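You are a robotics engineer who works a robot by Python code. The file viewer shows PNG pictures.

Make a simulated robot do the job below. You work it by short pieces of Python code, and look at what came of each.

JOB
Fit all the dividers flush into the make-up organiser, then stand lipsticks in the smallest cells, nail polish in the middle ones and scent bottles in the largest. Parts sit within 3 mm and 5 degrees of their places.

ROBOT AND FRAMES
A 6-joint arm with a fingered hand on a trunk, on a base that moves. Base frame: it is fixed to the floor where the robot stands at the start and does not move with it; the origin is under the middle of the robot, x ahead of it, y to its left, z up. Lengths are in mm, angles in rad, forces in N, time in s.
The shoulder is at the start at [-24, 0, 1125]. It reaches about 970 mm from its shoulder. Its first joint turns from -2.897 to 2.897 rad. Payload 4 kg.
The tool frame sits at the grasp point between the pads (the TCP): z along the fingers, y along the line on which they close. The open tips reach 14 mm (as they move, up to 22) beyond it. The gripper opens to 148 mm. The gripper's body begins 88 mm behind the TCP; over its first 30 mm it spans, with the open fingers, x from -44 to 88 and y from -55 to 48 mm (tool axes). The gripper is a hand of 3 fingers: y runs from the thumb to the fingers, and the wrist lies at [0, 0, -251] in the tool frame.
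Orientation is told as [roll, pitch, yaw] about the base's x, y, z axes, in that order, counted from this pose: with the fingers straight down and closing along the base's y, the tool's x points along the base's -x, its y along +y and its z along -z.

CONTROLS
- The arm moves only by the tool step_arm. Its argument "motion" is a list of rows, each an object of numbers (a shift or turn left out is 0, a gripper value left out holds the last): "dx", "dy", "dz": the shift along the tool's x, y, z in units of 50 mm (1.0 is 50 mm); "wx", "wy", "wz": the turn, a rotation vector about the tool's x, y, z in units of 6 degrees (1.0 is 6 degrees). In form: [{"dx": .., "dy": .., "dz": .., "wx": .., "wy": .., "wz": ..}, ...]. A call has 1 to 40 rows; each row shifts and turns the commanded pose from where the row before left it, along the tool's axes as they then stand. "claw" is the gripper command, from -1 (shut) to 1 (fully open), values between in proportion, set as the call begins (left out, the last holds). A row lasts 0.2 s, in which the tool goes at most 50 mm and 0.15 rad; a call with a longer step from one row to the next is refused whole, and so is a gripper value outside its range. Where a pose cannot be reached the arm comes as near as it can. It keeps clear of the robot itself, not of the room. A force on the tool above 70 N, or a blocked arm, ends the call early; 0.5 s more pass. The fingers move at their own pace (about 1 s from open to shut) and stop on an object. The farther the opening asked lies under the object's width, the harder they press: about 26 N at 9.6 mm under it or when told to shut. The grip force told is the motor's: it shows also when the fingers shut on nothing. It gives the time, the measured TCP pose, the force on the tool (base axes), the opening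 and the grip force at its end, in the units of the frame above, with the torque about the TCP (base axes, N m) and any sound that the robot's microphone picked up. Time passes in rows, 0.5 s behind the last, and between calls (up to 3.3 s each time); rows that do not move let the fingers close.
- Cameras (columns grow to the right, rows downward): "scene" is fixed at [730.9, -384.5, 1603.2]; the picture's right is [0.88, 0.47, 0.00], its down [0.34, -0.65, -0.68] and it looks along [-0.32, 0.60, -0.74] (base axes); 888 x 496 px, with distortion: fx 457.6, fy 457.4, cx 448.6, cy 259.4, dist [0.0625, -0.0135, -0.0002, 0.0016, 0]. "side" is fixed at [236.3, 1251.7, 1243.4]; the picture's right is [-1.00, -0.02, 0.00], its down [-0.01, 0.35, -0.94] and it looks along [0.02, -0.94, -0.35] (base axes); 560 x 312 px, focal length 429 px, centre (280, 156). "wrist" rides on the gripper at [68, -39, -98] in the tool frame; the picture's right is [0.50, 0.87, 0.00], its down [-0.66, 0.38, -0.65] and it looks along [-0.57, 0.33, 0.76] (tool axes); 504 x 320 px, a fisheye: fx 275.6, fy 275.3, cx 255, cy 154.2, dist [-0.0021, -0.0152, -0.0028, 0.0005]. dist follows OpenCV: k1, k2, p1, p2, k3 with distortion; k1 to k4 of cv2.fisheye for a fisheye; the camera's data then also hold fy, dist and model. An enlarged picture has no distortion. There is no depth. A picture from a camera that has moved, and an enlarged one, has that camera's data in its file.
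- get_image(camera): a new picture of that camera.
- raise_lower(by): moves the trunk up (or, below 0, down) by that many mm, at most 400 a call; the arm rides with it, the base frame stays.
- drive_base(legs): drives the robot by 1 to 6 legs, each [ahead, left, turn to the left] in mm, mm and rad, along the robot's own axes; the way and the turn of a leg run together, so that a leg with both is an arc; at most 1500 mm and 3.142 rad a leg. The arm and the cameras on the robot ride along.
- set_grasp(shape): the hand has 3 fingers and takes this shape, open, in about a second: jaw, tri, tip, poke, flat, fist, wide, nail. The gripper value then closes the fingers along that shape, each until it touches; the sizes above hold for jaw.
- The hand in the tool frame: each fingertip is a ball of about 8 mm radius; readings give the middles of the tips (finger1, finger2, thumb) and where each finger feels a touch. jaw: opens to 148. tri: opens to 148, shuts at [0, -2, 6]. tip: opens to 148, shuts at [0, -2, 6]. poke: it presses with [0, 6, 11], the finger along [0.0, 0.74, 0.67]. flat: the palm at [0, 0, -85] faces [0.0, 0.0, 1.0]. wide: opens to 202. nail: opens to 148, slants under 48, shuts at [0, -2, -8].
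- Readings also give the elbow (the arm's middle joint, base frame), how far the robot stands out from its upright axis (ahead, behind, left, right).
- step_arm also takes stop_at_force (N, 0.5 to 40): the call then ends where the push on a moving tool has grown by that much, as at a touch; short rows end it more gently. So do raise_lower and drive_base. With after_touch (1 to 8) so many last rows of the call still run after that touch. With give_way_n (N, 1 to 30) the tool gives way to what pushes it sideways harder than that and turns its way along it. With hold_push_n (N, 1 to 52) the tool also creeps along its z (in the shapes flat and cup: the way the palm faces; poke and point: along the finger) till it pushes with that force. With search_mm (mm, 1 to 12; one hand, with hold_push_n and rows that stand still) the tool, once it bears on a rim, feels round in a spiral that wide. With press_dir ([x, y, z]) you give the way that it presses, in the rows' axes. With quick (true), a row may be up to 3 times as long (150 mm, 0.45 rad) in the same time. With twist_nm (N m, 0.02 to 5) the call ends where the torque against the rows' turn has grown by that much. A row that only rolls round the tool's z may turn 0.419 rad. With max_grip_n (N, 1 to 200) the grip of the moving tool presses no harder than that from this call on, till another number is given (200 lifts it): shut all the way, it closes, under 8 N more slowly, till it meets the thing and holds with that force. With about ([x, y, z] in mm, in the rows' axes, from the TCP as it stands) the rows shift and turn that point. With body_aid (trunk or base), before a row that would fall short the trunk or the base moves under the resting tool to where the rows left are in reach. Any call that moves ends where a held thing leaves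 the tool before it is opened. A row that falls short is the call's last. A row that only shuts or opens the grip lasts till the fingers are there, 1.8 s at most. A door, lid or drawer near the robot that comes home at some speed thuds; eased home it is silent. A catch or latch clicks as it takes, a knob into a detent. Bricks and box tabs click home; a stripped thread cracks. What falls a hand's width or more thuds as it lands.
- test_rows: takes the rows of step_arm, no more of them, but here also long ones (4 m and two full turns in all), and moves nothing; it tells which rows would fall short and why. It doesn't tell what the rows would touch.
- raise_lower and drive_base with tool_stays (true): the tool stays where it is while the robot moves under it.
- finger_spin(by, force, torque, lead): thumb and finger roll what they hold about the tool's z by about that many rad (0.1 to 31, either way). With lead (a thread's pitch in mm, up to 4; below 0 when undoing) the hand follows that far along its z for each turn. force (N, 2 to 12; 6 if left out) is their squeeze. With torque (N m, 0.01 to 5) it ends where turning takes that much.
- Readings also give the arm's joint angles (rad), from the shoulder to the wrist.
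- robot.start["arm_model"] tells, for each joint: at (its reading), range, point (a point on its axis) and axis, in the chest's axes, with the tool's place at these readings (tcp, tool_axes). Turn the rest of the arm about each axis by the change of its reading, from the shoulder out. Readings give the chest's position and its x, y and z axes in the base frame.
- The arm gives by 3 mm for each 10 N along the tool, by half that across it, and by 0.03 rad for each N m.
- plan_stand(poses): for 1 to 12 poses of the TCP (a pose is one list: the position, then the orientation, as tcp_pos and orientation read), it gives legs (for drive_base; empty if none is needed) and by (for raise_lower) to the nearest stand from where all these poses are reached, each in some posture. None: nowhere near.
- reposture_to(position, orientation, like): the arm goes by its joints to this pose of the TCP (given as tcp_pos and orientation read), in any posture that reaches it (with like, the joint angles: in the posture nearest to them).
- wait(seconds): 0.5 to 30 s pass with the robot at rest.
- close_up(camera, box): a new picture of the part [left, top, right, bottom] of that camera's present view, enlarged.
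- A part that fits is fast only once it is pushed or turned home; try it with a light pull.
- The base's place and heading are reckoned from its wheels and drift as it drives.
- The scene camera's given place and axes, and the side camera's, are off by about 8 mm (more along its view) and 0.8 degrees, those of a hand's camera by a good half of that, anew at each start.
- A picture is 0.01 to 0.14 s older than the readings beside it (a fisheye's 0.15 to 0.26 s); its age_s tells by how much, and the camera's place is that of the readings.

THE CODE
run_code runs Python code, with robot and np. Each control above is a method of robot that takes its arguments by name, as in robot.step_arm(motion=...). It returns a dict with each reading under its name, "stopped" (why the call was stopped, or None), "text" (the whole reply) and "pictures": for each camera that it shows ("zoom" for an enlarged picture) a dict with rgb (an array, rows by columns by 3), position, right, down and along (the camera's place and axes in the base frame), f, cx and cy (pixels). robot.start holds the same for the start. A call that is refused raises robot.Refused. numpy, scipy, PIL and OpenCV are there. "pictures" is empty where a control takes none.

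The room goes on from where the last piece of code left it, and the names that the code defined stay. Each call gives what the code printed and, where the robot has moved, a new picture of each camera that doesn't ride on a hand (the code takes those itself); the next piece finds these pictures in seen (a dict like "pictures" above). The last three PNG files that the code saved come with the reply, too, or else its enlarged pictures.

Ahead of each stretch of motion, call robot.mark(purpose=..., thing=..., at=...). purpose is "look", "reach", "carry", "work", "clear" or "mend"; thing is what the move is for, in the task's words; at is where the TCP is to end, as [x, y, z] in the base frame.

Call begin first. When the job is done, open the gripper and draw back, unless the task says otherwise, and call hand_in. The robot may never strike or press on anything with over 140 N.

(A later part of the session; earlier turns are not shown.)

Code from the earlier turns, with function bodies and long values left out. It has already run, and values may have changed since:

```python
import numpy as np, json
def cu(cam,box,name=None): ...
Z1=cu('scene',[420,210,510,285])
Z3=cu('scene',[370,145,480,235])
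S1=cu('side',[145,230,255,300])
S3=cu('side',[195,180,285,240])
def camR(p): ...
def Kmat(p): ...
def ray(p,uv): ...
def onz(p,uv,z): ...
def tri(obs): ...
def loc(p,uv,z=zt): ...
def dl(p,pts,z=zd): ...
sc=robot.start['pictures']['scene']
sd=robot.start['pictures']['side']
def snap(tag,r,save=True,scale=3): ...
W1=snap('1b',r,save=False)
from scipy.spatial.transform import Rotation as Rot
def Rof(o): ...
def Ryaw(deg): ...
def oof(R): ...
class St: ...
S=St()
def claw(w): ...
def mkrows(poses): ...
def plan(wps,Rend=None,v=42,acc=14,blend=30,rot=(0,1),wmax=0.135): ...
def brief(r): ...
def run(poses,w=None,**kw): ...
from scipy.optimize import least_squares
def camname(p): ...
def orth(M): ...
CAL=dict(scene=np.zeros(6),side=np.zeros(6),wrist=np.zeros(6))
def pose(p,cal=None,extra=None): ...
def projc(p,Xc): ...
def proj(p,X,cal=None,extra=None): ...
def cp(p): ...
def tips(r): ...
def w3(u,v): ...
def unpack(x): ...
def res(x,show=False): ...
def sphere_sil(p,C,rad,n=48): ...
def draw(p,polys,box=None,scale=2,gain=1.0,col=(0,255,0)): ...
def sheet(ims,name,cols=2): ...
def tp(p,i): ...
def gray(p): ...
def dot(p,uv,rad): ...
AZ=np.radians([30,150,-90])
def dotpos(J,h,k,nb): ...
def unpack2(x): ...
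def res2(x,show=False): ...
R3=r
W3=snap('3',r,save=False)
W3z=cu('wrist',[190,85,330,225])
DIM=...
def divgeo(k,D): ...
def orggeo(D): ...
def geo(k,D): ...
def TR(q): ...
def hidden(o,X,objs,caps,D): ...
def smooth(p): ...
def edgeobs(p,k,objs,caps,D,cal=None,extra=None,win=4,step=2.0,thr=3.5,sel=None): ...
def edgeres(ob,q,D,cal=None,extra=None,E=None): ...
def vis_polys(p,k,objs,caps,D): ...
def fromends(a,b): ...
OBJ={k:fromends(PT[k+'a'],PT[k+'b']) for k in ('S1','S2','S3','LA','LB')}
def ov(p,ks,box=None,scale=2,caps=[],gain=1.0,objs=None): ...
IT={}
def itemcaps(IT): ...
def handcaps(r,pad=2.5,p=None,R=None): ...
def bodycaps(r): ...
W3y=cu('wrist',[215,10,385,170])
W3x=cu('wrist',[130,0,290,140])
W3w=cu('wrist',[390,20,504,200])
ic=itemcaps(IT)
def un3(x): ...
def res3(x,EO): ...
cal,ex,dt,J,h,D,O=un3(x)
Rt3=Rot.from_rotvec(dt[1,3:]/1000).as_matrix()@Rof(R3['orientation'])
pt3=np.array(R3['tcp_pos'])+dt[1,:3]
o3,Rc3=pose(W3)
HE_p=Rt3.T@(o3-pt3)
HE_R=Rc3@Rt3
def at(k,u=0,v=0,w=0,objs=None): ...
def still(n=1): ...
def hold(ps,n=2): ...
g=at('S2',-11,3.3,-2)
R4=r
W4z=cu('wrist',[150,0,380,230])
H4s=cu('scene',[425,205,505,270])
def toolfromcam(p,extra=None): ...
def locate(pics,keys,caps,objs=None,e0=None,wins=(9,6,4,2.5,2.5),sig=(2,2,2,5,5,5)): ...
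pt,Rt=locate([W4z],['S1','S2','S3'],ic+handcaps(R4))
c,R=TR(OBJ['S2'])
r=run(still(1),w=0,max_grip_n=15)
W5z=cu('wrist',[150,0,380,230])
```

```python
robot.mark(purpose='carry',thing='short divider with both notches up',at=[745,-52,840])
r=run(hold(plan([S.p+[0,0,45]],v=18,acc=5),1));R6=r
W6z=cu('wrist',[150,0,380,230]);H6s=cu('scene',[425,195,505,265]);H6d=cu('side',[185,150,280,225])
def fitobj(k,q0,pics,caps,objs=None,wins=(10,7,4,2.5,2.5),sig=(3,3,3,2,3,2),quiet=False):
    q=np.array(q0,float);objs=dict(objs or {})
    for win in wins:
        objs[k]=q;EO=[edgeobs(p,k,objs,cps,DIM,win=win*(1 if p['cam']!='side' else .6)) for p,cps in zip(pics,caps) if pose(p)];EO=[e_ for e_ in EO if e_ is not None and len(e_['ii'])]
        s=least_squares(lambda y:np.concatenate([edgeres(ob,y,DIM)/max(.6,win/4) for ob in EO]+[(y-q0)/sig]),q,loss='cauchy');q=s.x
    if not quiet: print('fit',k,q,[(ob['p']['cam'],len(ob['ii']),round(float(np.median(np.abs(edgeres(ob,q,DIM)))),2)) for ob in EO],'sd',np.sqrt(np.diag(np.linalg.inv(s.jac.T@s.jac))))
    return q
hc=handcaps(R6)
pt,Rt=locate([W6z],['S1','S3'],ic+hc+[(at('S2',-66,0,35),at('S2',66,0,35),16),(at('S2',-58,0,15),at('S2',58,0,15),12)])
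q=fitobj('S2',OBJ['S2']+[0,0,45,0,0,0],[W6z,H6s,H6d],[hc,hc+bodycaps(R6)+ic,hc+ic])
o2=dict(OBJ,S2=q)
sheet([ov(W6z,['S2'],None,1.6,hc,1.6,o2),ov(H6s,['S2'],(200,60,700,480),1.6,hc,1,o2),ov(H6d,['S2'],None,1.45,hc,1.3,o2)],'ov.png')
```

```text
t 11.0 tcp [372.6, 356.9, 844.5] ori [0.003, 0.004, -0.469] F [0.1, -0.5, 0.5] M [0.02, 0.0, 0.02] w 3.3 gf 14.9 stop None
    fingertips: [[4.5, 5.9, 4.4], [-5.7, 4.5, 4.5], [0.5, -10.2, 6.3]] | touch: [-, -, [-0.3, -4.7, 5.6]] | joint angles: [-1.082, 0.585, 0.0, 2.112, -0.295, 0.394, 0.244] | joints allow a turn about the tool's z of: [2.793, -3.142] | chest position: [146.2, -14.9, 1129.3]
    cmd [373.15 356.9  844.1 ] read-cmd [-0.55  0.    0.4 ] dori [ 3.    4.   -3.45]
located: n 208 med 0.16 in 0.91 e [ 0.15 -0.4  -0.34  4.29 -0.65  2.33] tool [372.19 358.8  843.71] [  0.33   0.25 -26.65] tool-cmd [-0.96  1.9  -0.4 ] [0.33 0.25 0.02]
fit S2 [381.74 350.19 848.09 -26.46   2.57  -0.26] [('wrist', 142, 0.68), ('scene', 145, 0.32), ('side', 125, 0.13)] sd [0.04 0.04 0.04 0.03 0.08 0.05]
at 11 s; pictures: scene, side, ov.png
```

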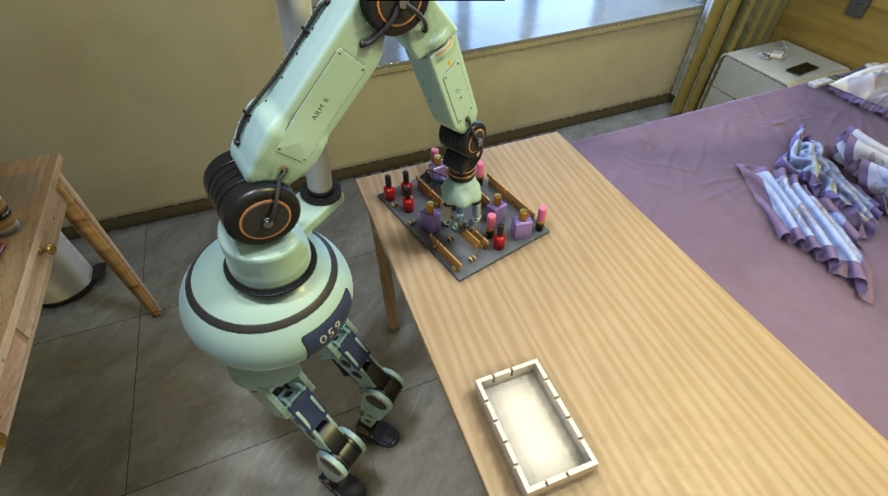

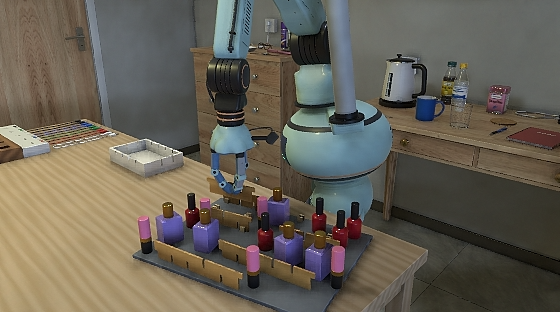

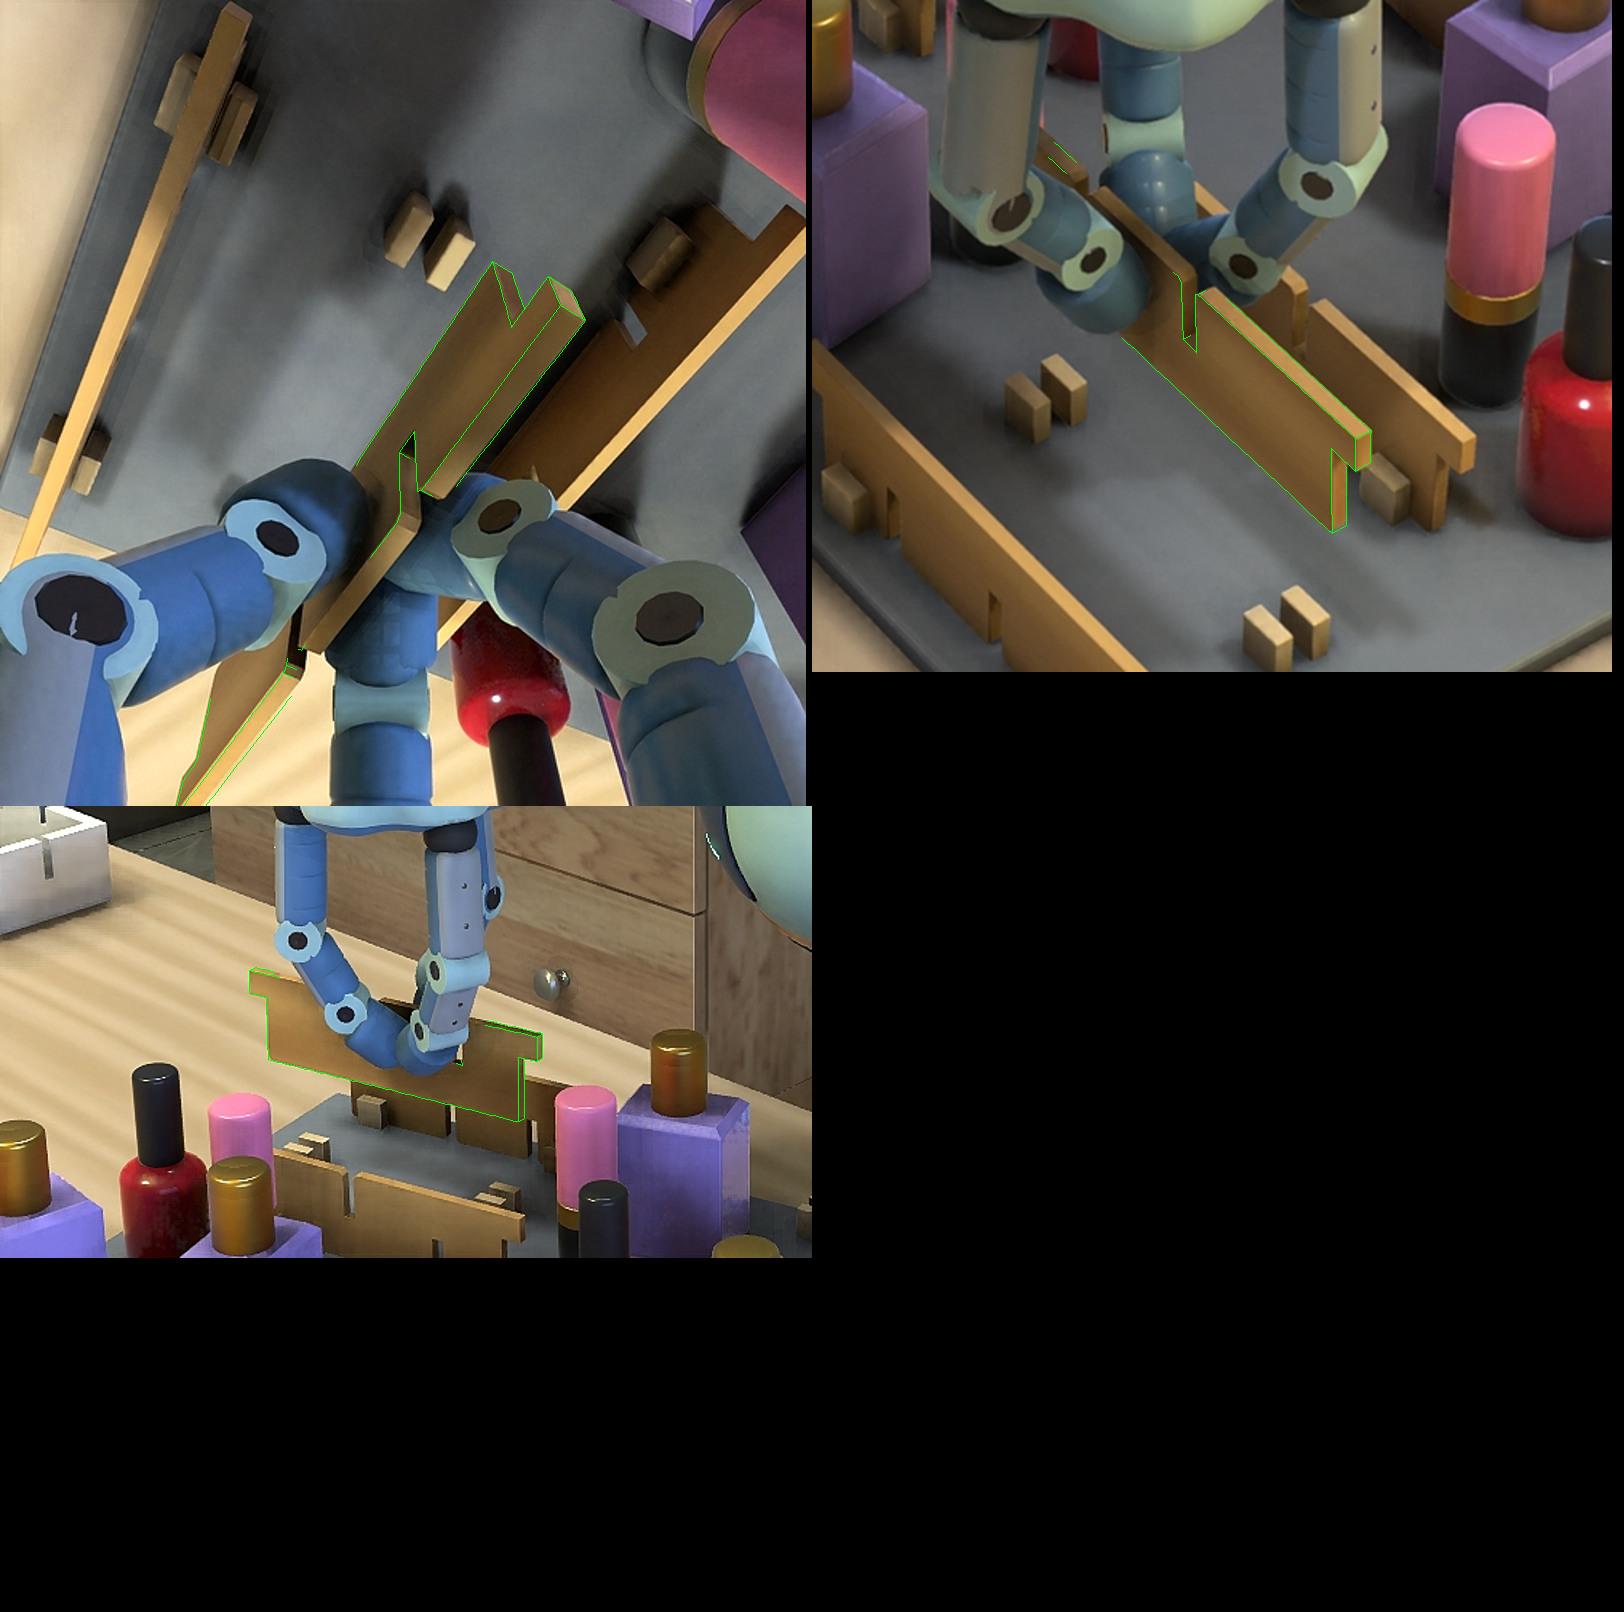

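```python
SLOT=dict(S2=(60,0,90),S3=(20,0,90),S4=(-60,0,90),S1=(-20,0,90),LB=(0,DIM['s1'],0),LA=(0,DIM['s2'],0))
def slotpose(k,h=0):
    l,s_,a=SLOT[k];return np.r_[at('O',l,s_,h),OBJ['O'][3]+a,0,0]
def toolfor(qnow,qgoal):
    c0,Ra=TR(qnow);c1,Rb=TR(qgoal);M=Rb@Ra.T
    return c1+M@(S.p-c0),M@S.R
pg,Rg=toolfor(q,slotpose('S2',36+7));print(pg,np.degrees(oof(Rg)))
ps=hold(plan([[S.p[0]+3,S.p[1]-5,905],[pg[0]-15,pg[1]+15,895],pg],Rg,rot=(.1,.88),blend=45),3)
print(len(ps),robot.test_rows(motion=mkrows(ps))['text'])
robot.mark(purpose='carry',thing='short divider with both notches up',at=pg.tolist())
r=run(ps);R7=r
def boxaround(p,X,m=4):
    uv=proj(p,X);a=uv.min(0)-m;b=uv.max(0)+m;H,W_=p['rgb'].shape[:2]
    return [int(max(0,a[0])),int(max(0,a[1])),int(min(W_,b[0]+1)),int(min(H,b[1]+1))]
W7z=cu('wrist',[150,0,380,230]);H7s=cu('scene',[480,400,610,496]);H7d=cu('side',[100,120,193,184])
```

```text
[736.39 -47.11 840.09] [-2.57  0.25 48.45]
21 every row is in reach
fingertips at the last pose, as now bent (base frame): [[726.0, -49.0, 834.0], [734.0, -41.0, 833.0], [741.0, -55.0, 833.0]]
t 15.2 tcp [732.2, -49.1, 838.2] ori [-0.042, 0.006, 0.842] F [0.1, -0.1, 0.3] M [0.02, 0.02, 0.03] w 3.4 gf 14.9 stop None
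    mean force: [-0.16, -0.01, -0.32] | fingertips: [[4.5, 5.9, 4.4], [-5.4, 5.5, 5.2], [0.5, -10.2, 6.3]] | touch: [-, -, [0.2, -4.5, 5.6]] | joint angles: [0.042, 0.733, 0.0, 1.616, -0.044, 0.63, -2.424] | joints allow a turn about the tool's z of: [5.411, -0.524] | chest position: [146.2, -14.9, 1129.3]
    cmd [736.39 -47.11 840.09] read-cmd [-4.19 -1.99 -1.89] dori [ 2.94  1.69 -3.62]
at 15 s; pictures: scene, side, 061_zoom.png, 062_zoom.png, 063_zoom.png
```

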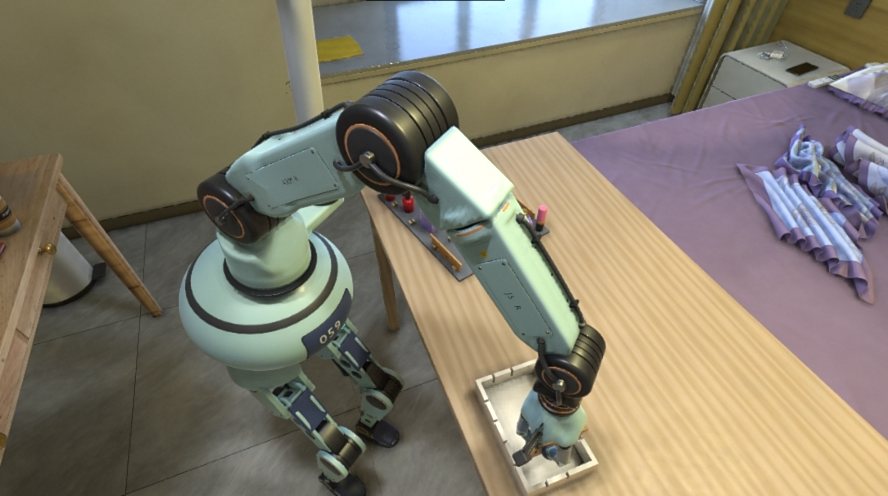

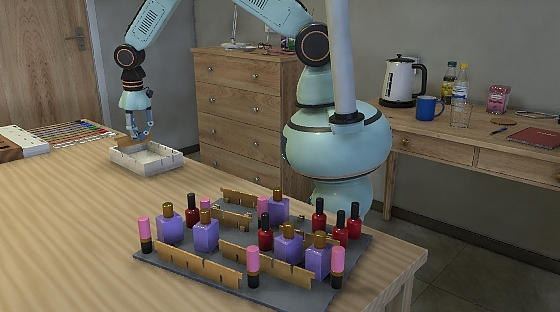

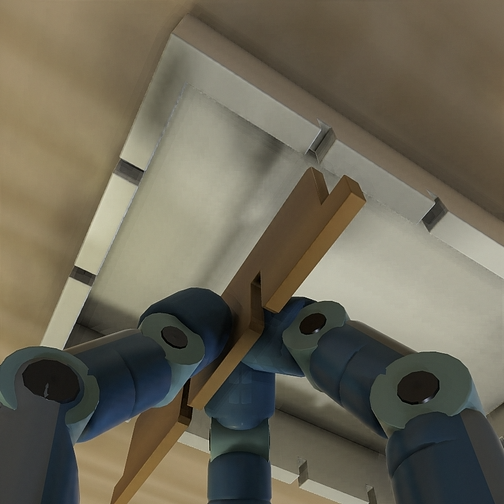

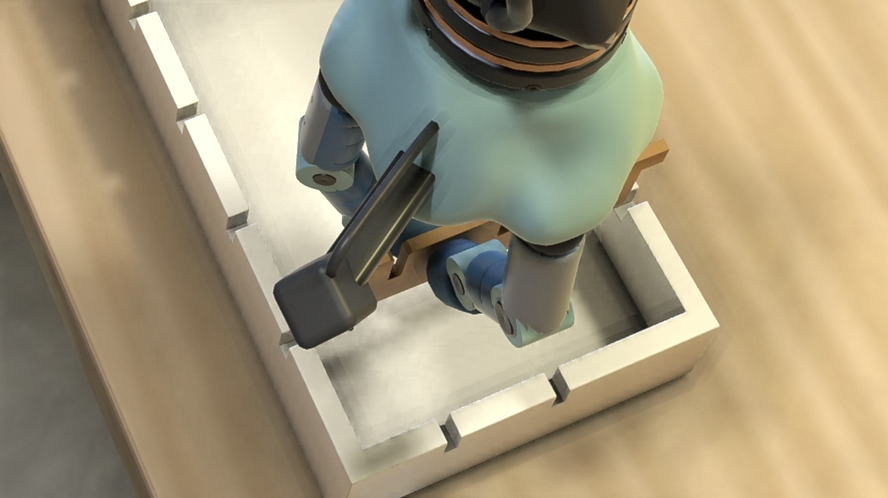

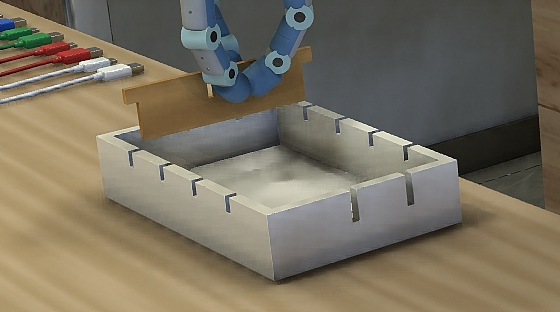

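```python
W7a=cu('wrist',[215,10,375,150]);W7b=cu('wrist',[150,150,330,320]);W7c=cu('wrist',[110,0,260,150]);W7=snap('7',R7,save=False)
def divcaps(q,k):
    c,R=TR(q);a=DIM['al'] if k[0]=='L' else DIM['as_']
    return [(c+R@[-a,0,z],c+R@[a,0,z],9) for z in (-4,-14,-24,-33)]
hc=handcaps(R7);qg=slotpose('S2',43);qg[:3]+=np.array(R7['tcp_pos'])-S.p
WP=[W7z,W7a,W7b,W7c]
pt,Rt=locate(WP,['O'],hc+divcaps(qg,'S2'),objs={'O':OBJ['O']},wins=(14,9,6,4,2.5,2.5))
def rel(k,q):
    c,R=TR(slotpose(k));c1,R1_=TR(q);a=DIM['bl'] if k[0]=='L' else DIM['bs']
    print('   in slot frame: centre',(c1-c)@R,'angles',q[3:]-slotpose(k)[3:],'lower corners',(c1+R1_@[-a,0,-36]-c)@R,(c1+R1_@[a,0,-36]-c)@R)
oo={'O':OBJ['O']}
qg[:3]=slotpose('S2',43)[:3]+pt-S.p
qa=fitobj('S2',qg,WP+[H7s,H7d],[hc]*4+[hc+bodycaps(R7),hc],oo);rel('S2',qa)
qb=fitobj('S2',qa,WP,[hc]*4,oo,wins=(3,2.5));rel('S2',qb)
qc=fitobj('S2',qa,[H7s,H7d],[hc+bodycaps(R7),hc],oo,wins=(3,2.5));rel('S2',qc)
o2=dict(oo,S2=qa)
sheet([ov(W7a,['S2','O'],None,1.6,hc,1.3,o2),ov(W7b,['S2','O'],None,1.6,hc,1.3,o2),ov(H7s,['S2','O'],(250,100,750,400),1.6,hc+bodycaps(R7),1,o2),ov(H7d,['S2','O'],(90,20,400,230),2.6,hc,1.2,o2)],'ov.png')
```

```text
located: n 641 med 0.29 in 0.82 e [ 1.85 -1.17 -0.14  0.61  0.58 -1.03] tool [733.72 -48.37 838.21] [-2.64  0.31 48.35] tool-cmd [-2.67 -1.26 -1.89] [-0.07  0.06 -0.1 ]
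fit S2 [744.33 -40.92 842.38  48.33   0.21  -0.01] [('wrist', 158, 0.23), ('wrist', 99, 0.18), ('wrist', 71, 0.27), ('wrist', 2, 0.19), ('scene', 12, 0.22), ('side', 103, 0.12)] sd [0.02 0.03 0.05 0.02 0.05 0.06]
   in slot frame: centre [-0.81  0.13 41.25] angles [-0.35  0.21 -0.01] lower corners [-58.59   0.61   5.24] [56.99 -0.09  5.26]
fit S2 [744.33 -40.86 842.27  48.29   0.2   -0.11] [('wrist', 156, 0.23), ('wrist', 99, 0.21), ('wrist', 70, 0.27), ('wrist', 2, 0.18)] sd [0.02 0.06 0.12 0.03 0.06 0.08]
   in slot frame: centre [-0.76  0.17 41.14] angles [-0.39  0.2  -0.11] lower corners [-58.48   0.68   5.03] [57.1  -0.1   5.25]
fit S2 [744.18 -40.6  842.54  48.63   0.45  -0.06] [('scene', 12, 0.16), ('side', 102, 0.1)] sd [0.09 0.16 0.07 0.16 0.29 0.11]
   in slot frame: centre [-0.67  0.45 41.41] angles [-0.05  0.45 -0.06] lower corners [-58.42   0.78   5.35] [57.16  0.69  5.47]
at 15 s; pictures: ov.png
```

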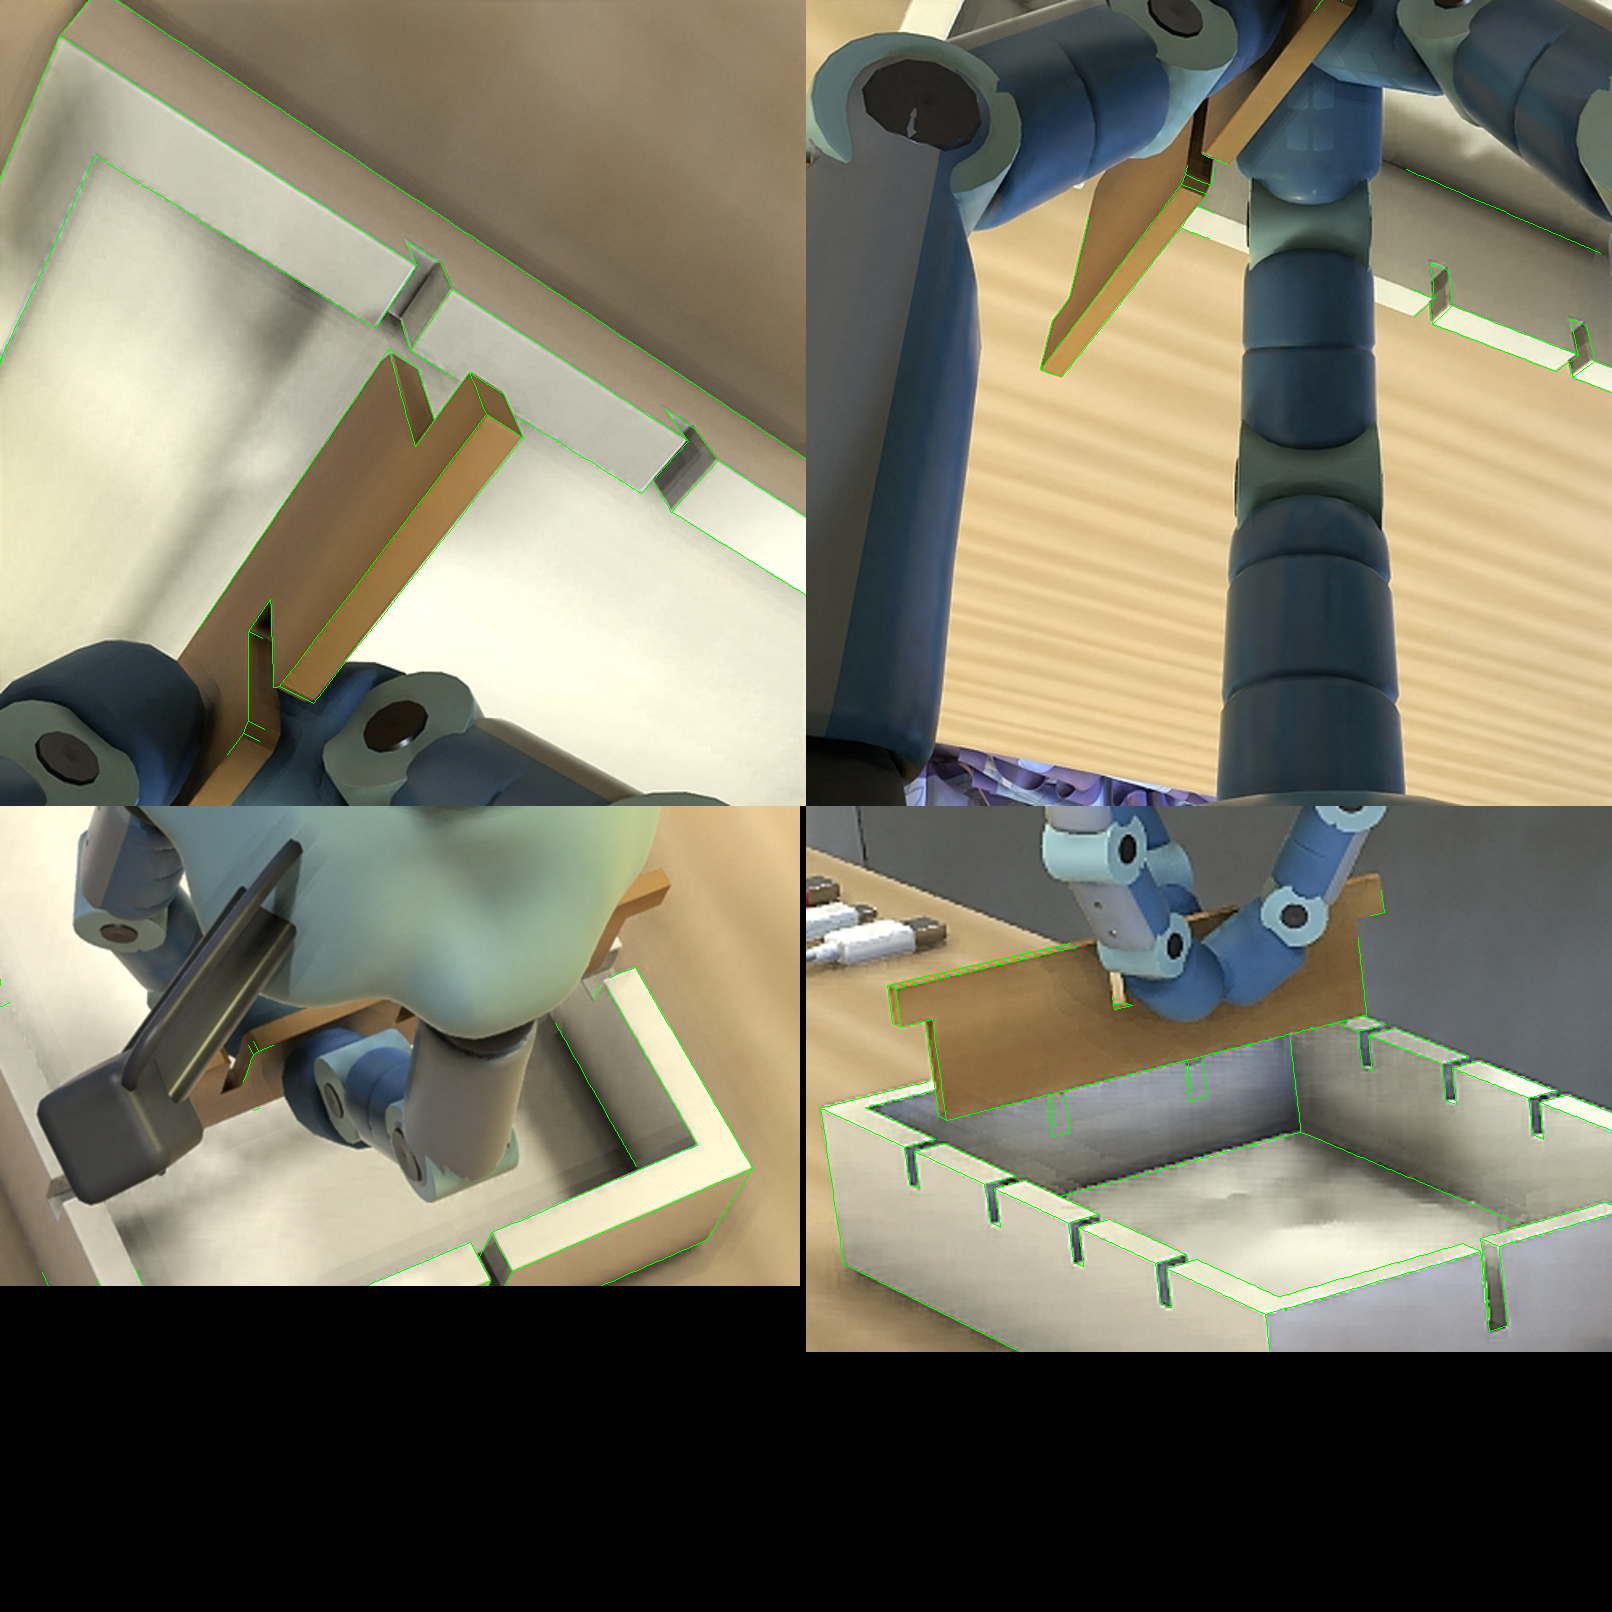

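```python
def bodycaps(r):
    p=np.array(r['tcp_pos']);R=Rof(r['orientation'])
    return [(p+R@[0,0,-112],p+R@[0,0,-120],47),(p+R@[0,0,-140],p+R@[0,0,-300],43),(p+R@[30,-17,-140],p+R@[80,-46,-135],12),(p+R@[70,-40,-102],p+R@[85,-48,-125],19)]+[(p+R@[36*np.cos(a),36*np.sin(a),-100],p+R@[36*np.cos(a),36*np.sin(a),-101],20) for a in AZ]
def lower(k,q,h,step=4,f=4,pre=1,**kw):
    """square the held divider up over its slots, then lower it till its top is h over the rim"""
    h0=q[2]-OBJ['O'][2];p0,Rg=toolfor(q,slotpose(k,h0));n=max(1,int(np.ceil((h0-h)/step)))
    ps=[(p0,Rg)]*pre+[(p0-[0,0,(h0-h)*(i+1)/n],Rg) for i in range(n)]
    return run(hold(ps,2),stop_at_force=f,**kw)
def measure(k,qg,r,placed=[],show=True,wins=(10,7,4,2.5,2.5)):
    global WP,MS,MD
    hc=handcaps(r);oo={j:OBJ[j] for j in ['O']+placed}
    WP=[cu('wrist',b) for b in ([215,10,375,150],[150,150,330,320],[110,0,260,150],[330,0,480,150])]
    c,R=TR(qg);a=DIM['al'] if k[0]=='L' else DIM['as_'];X=np.array([c+R@[u,0,w] for u in (-a,a) for w in (0,-40)])
    MS=cu('scene',boxaround(sc,X,6));MD=cu('side',boxaround(sd,X,6))
    pt,Rt=locate(WP,list(oo),hc+divcaps(qg,k),objs=oo,wins=(14,9,6,4,2.5,2.5))
    q=fitobj(k,qg,WP+[MS,MD],[hc]*4+[hc+bodycaps(r),hc],oo,wins=wins);rel(k,q)
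    if show:
        o2=dict(oo);o2[k]=q
        sheet([ov(WP[0],list(o2),None,1.3,hc,1.3,o2),ov(WP[1],list(o2),None,1.3,hc,1.3,o2),ov(MS,[k],None,660/MS['rgb'].shape[1],hc+bodycaps(r),1,o2),ov(MD,[k],None,660/MD['rgb'].shape[1],hc,1.2,o2)],'ov.png')
    return q
robot.mark(purpose='carry',thing='short divider with both notches up',at=[737,-46,798])
r=lower('S2',qa,13.5)
q=measure('S2',slotpose('S2',13.5),r)
```

```text
t 17.4 tcp [734.1, -46.8, 810.4] ori [-0.041, 0.007, 0.843] F [0.0, -0.1, 0.4] M [0.03, -0.01, 0.04] w 3.4 gf 15.1 stop None
    mean force: [-0.1, -0.68, 0.28] | fingertips: [[4.5, 5.9, 4.4], [-5.4, 5.5, 5.2], [0.5, -10.2, 6.3]] | touch: [-, -, [0.0, -4.8, 6.5]] | joint angles: [0.04, 0.791, 0.0, 1.602, -0.047, 0.586, -2.417] | joints allow a turn about the tool's z of: [5.411, -0.524] | chest position: [146.1, -14.9, 1129.3]
    cmd [737.06 -46.64 812.34] read-cmd [-2.96 -0.16 -1.94] dori [ 7.64  2.57 -8.68]
located: n 495 med 0.25 in 0.93 e [ 1.73 -1.27 -0.07  1.68  2.08  0.26] tool [734.51 -47.11 809.62] [-2.59  0.32 48.35] tool-cmd [-2.56 -0.47 -2.72] [ 0.2   0.06 -0.45]
fit S2 [745.01 -39.72 813.71  48.42   0.3    0.03] [('wrist', 84, 0.41), ('wrist', 68, 0.31), ('wrist', 3, 0.07), ('scene', 39, 0.23), ('side', 117, 0.14)] sd [0.02 0.04 0.03 0.02 0.06 0.04]
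   in slot frame: centre [ 0.54  0.41 12.58] angles [-0.26  0.3   0.03] lower corners [-57.27   0.86 -23.39] [ 58.31   0.34 -23.45]
at 17 s; pictures: scene, side, ov.png
```

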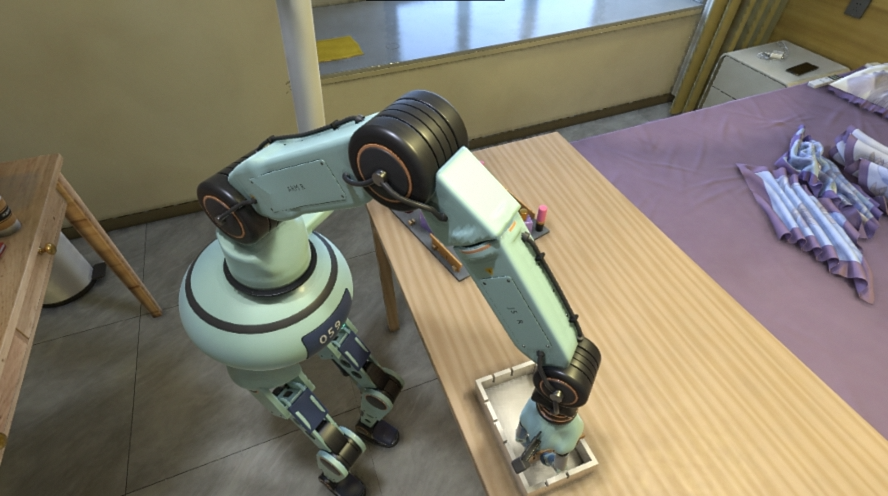

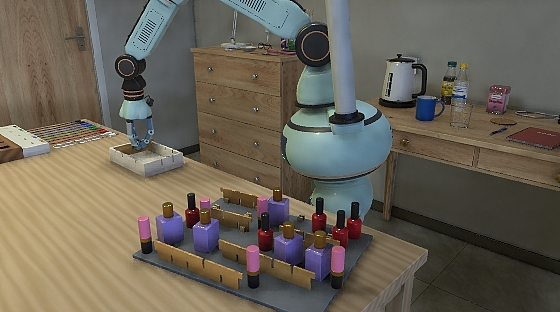

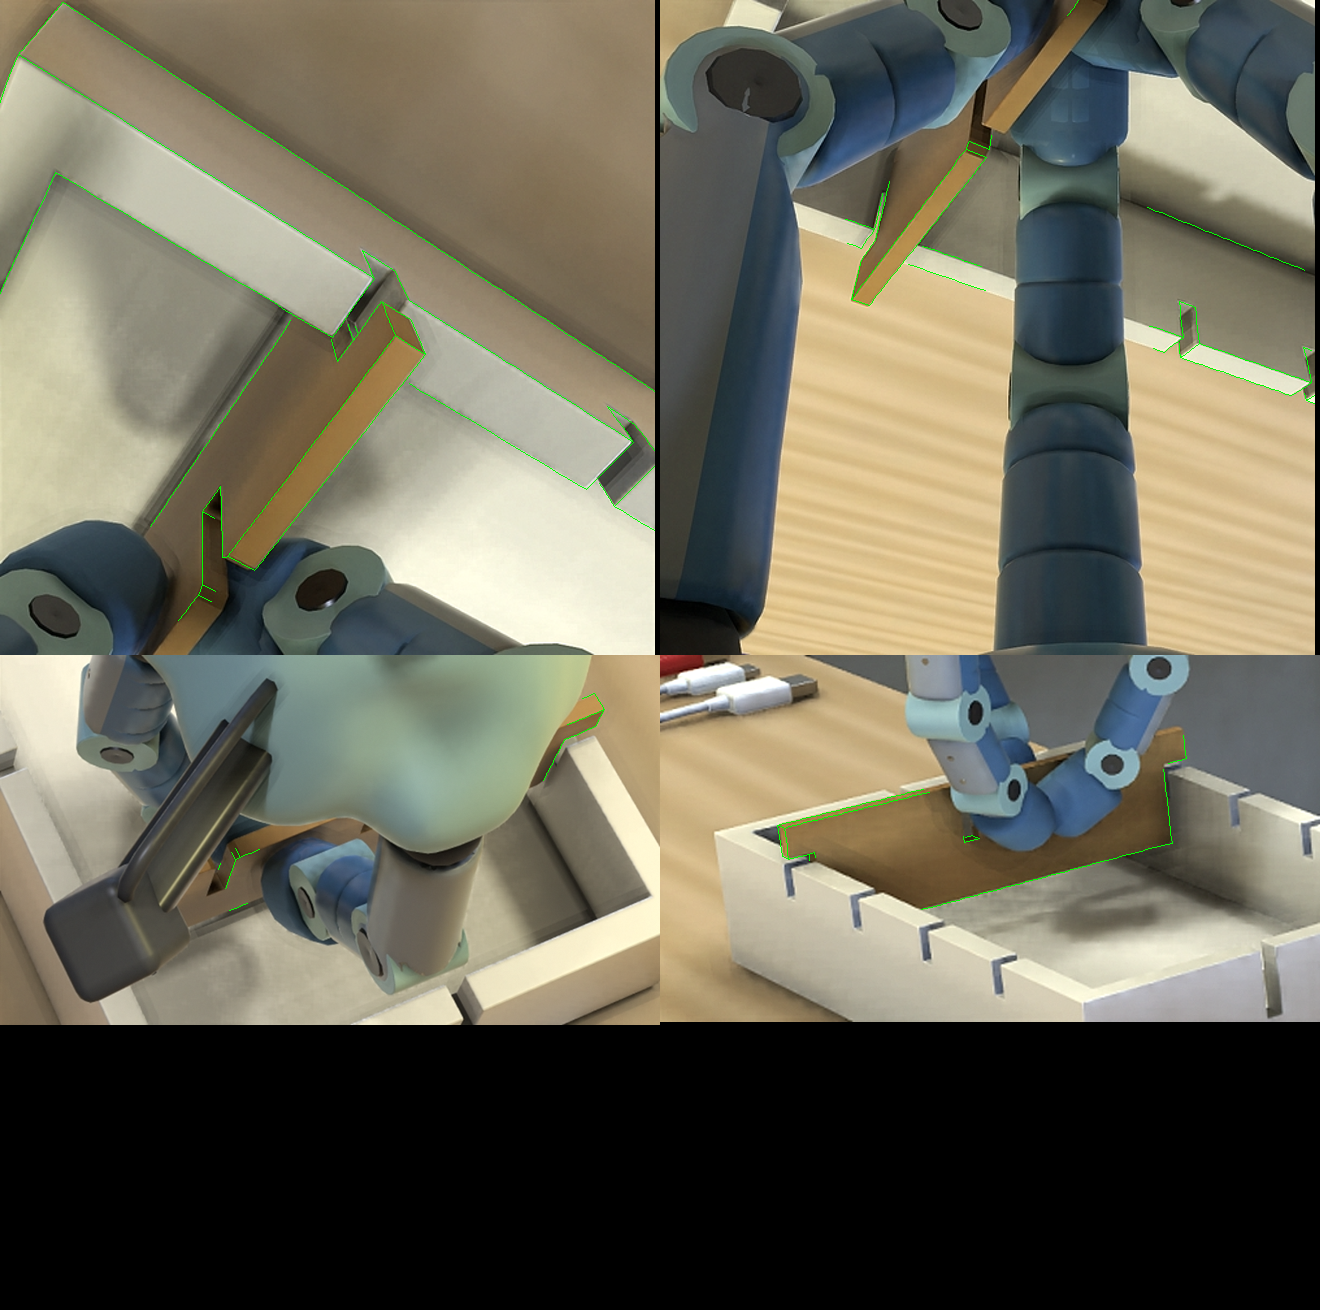

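```python
r=lower('S2',q,-0.3,step=2,f=4,pre=2)
q=measure('S2',slotpose('S2',max(0,r['tcp_pos'][2]-798)),r)
```

```text
t 19.8 tcp [733.5, -49.2, 797.9] ori [-0.053, 0.001, 0.853] F [-1.8, 0.7, 0.2] M [0.04, 0.0, 0.0] w 3.4 gf 15.6 stop None
    mean force: [-0.27, 0.32, 0.29] | fingertips: [[4.5, 5.9, 4.4], [-5.4, 5.5, 5.2], [0.2, -8.7, 6.2]] | touch: [-, -, [-0.1, -4.1, 5.7]] | joint angles: [0.042, 0.813, 0.0, 1.607, -0.056, 0.55, -2.419] | joints allow a turn about the tool's z of: [5.411, -0.524] | chest position: [146.1, -14.9, 1129.3]
    cmd [737.05 -47.35 799.45] read-cmd [-3.55 -1.85 -1.55] dori [ 0.95 -2.92 -3.16]
located: n 438 med 0.29 in 0.94 e [ 0.88 -0.95  0.92  0.96  2.65 -1.21] tool [734.61 -48.5  796.71] [-3.17  0.08 48.88] tool-cmd [-2.44 -1.14 -2.74] [-0.08 -0.14 -0.18]
fit S2 [745.07 -40.9  801.08  48.71  -0.31   0.11] [('wrist', 70, 0.29), ('wrist', 60, 0.28), ('wrist', 3, 0.06), ('scene', 42, 0.21), ('side', 96, 0.16)] sd [0.02 0.03 0.03 0.02 0.05 0.04]
   in slot frame: centre [-0.31 -0.41 -0.05] angles [ 0.03 -0.31  0.11] lower corners [-58.16  -0.64 -35.94] [ 57.42  -0.58 -36.16]
at 20 s; pictures: scene, side, ov.png
```

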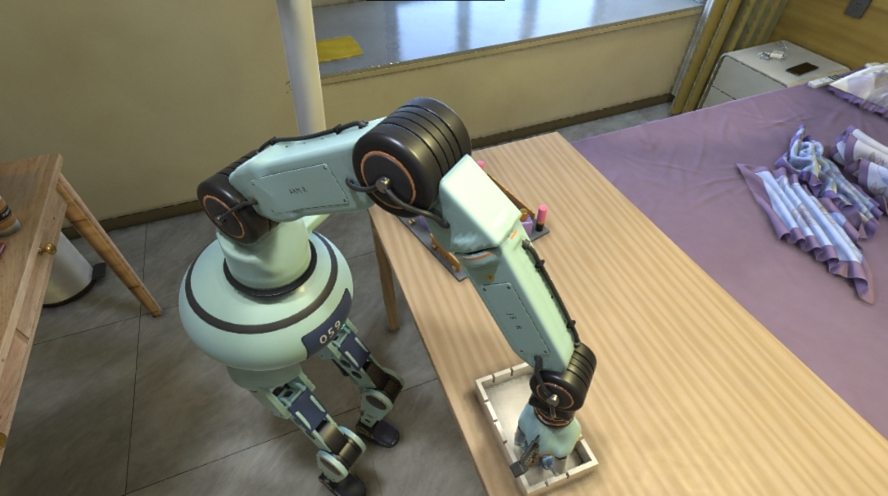

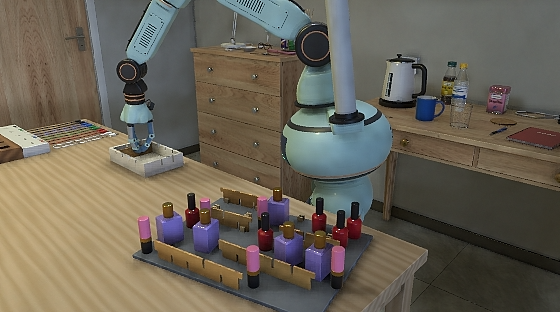

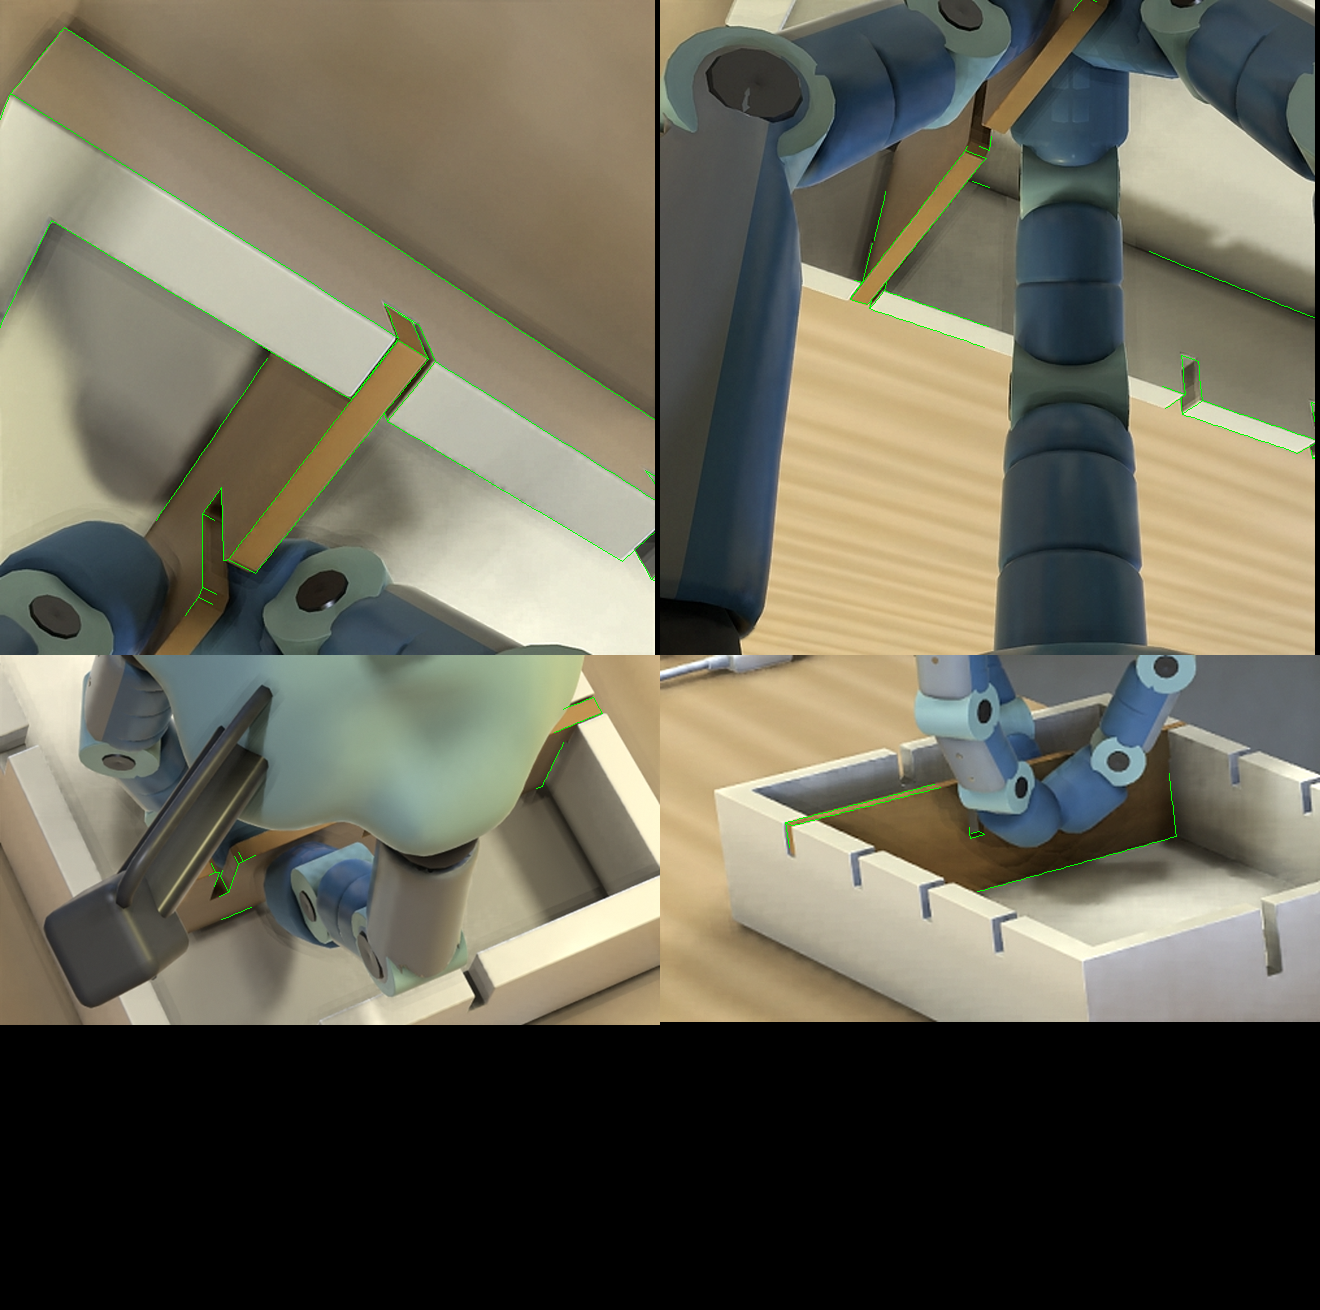

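```python
OBJ['S2']=slotpose('S2',0);PLACED=['S2']
ZT=801.1-36
b=onz(cp(Z3),[(420,447),(483,488),(532,455)],ZT);print(b,np.linalg.norm(b[1]-b[0]),np.linalg.norm(b[2]-b[1]),np.degrees(np.arctan2(*(b[1]-b[0])[1::-1])),(b[0]+b[2])/2,IT['B3'])
def height(p,uv,xy):
    o=cp(p)['position'];d=ray(cp(p),uv);t=(np.array(xy)-o[:2])@d[:2]/(d[:2]@d[:2]);return (o+t*d)[2]
print('box top',height(Z3,(480,404),b[1,:2]),'tray',ZT)
def revsil(p,c,prof):
    """outline of a solid of revolution: prof is [(z,r)]"""
    o,_=pose(p);d=(c[:2]-o[:2]);d/=np.linalg.norm(d);t=np.array([-d[1],d[0]]);out=[]
    for sg in (-1,1): out.append(np.array([[*(c[:2]+sg*t*r_),z] for z,r_ in prof]))
    a=np.linspace(0,2*np.pi,40)
    for z,r_ in prof: out.append(np.c_[c[0]+r_*np.cos(a),c[1]+r_*np.sin(a),np.full(40,z)])
    return out
PL=[(ZT,9),(ZT+26,9),(ZT+33,9.8),(ZT+74,9.8)];PN=[(ZT+3,14.5),(ZT+38,14.5),(ZT+46,7.5),(ZT+77,7)];PB=[(ZT+65,9),(ZT+85,9)]
sheet([draw(Z1,revsil(Z1,IT['L1'],PL)+revsil(Z1,IT['N1'],PN)+revsil(Z1,IT['B1'],PB),(570,0,888,290),2.6),draw(S1,revsil(S1,IT['L3'],PL),(440,50,560,280),3.2),draw(S3,revsil(S3,IT['N1'],PN)+revsil(S3,IT['B2'],PB),(0,50,200,312),2.9,1.3),draw(S3,revsil(S3,IT['B3'],PB)+revsil(S3,IT['N2'],PN),(350,20,560,312),2.6,1.3)],'ov.png')
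```

```text
[[242.66 380.6  765.1 ]
 [283.85 369.59 765.1 ]
 [293.63 400.56 765.1 ]] 42.63104579205181 32.47956173035752 -14.976114755369581 [268.15 390.58 765.1 ] [270.66 387.45 851.2 ]
box top 818.6625552465218 tray 765.1
at 20 s; pictures: ov.png
```

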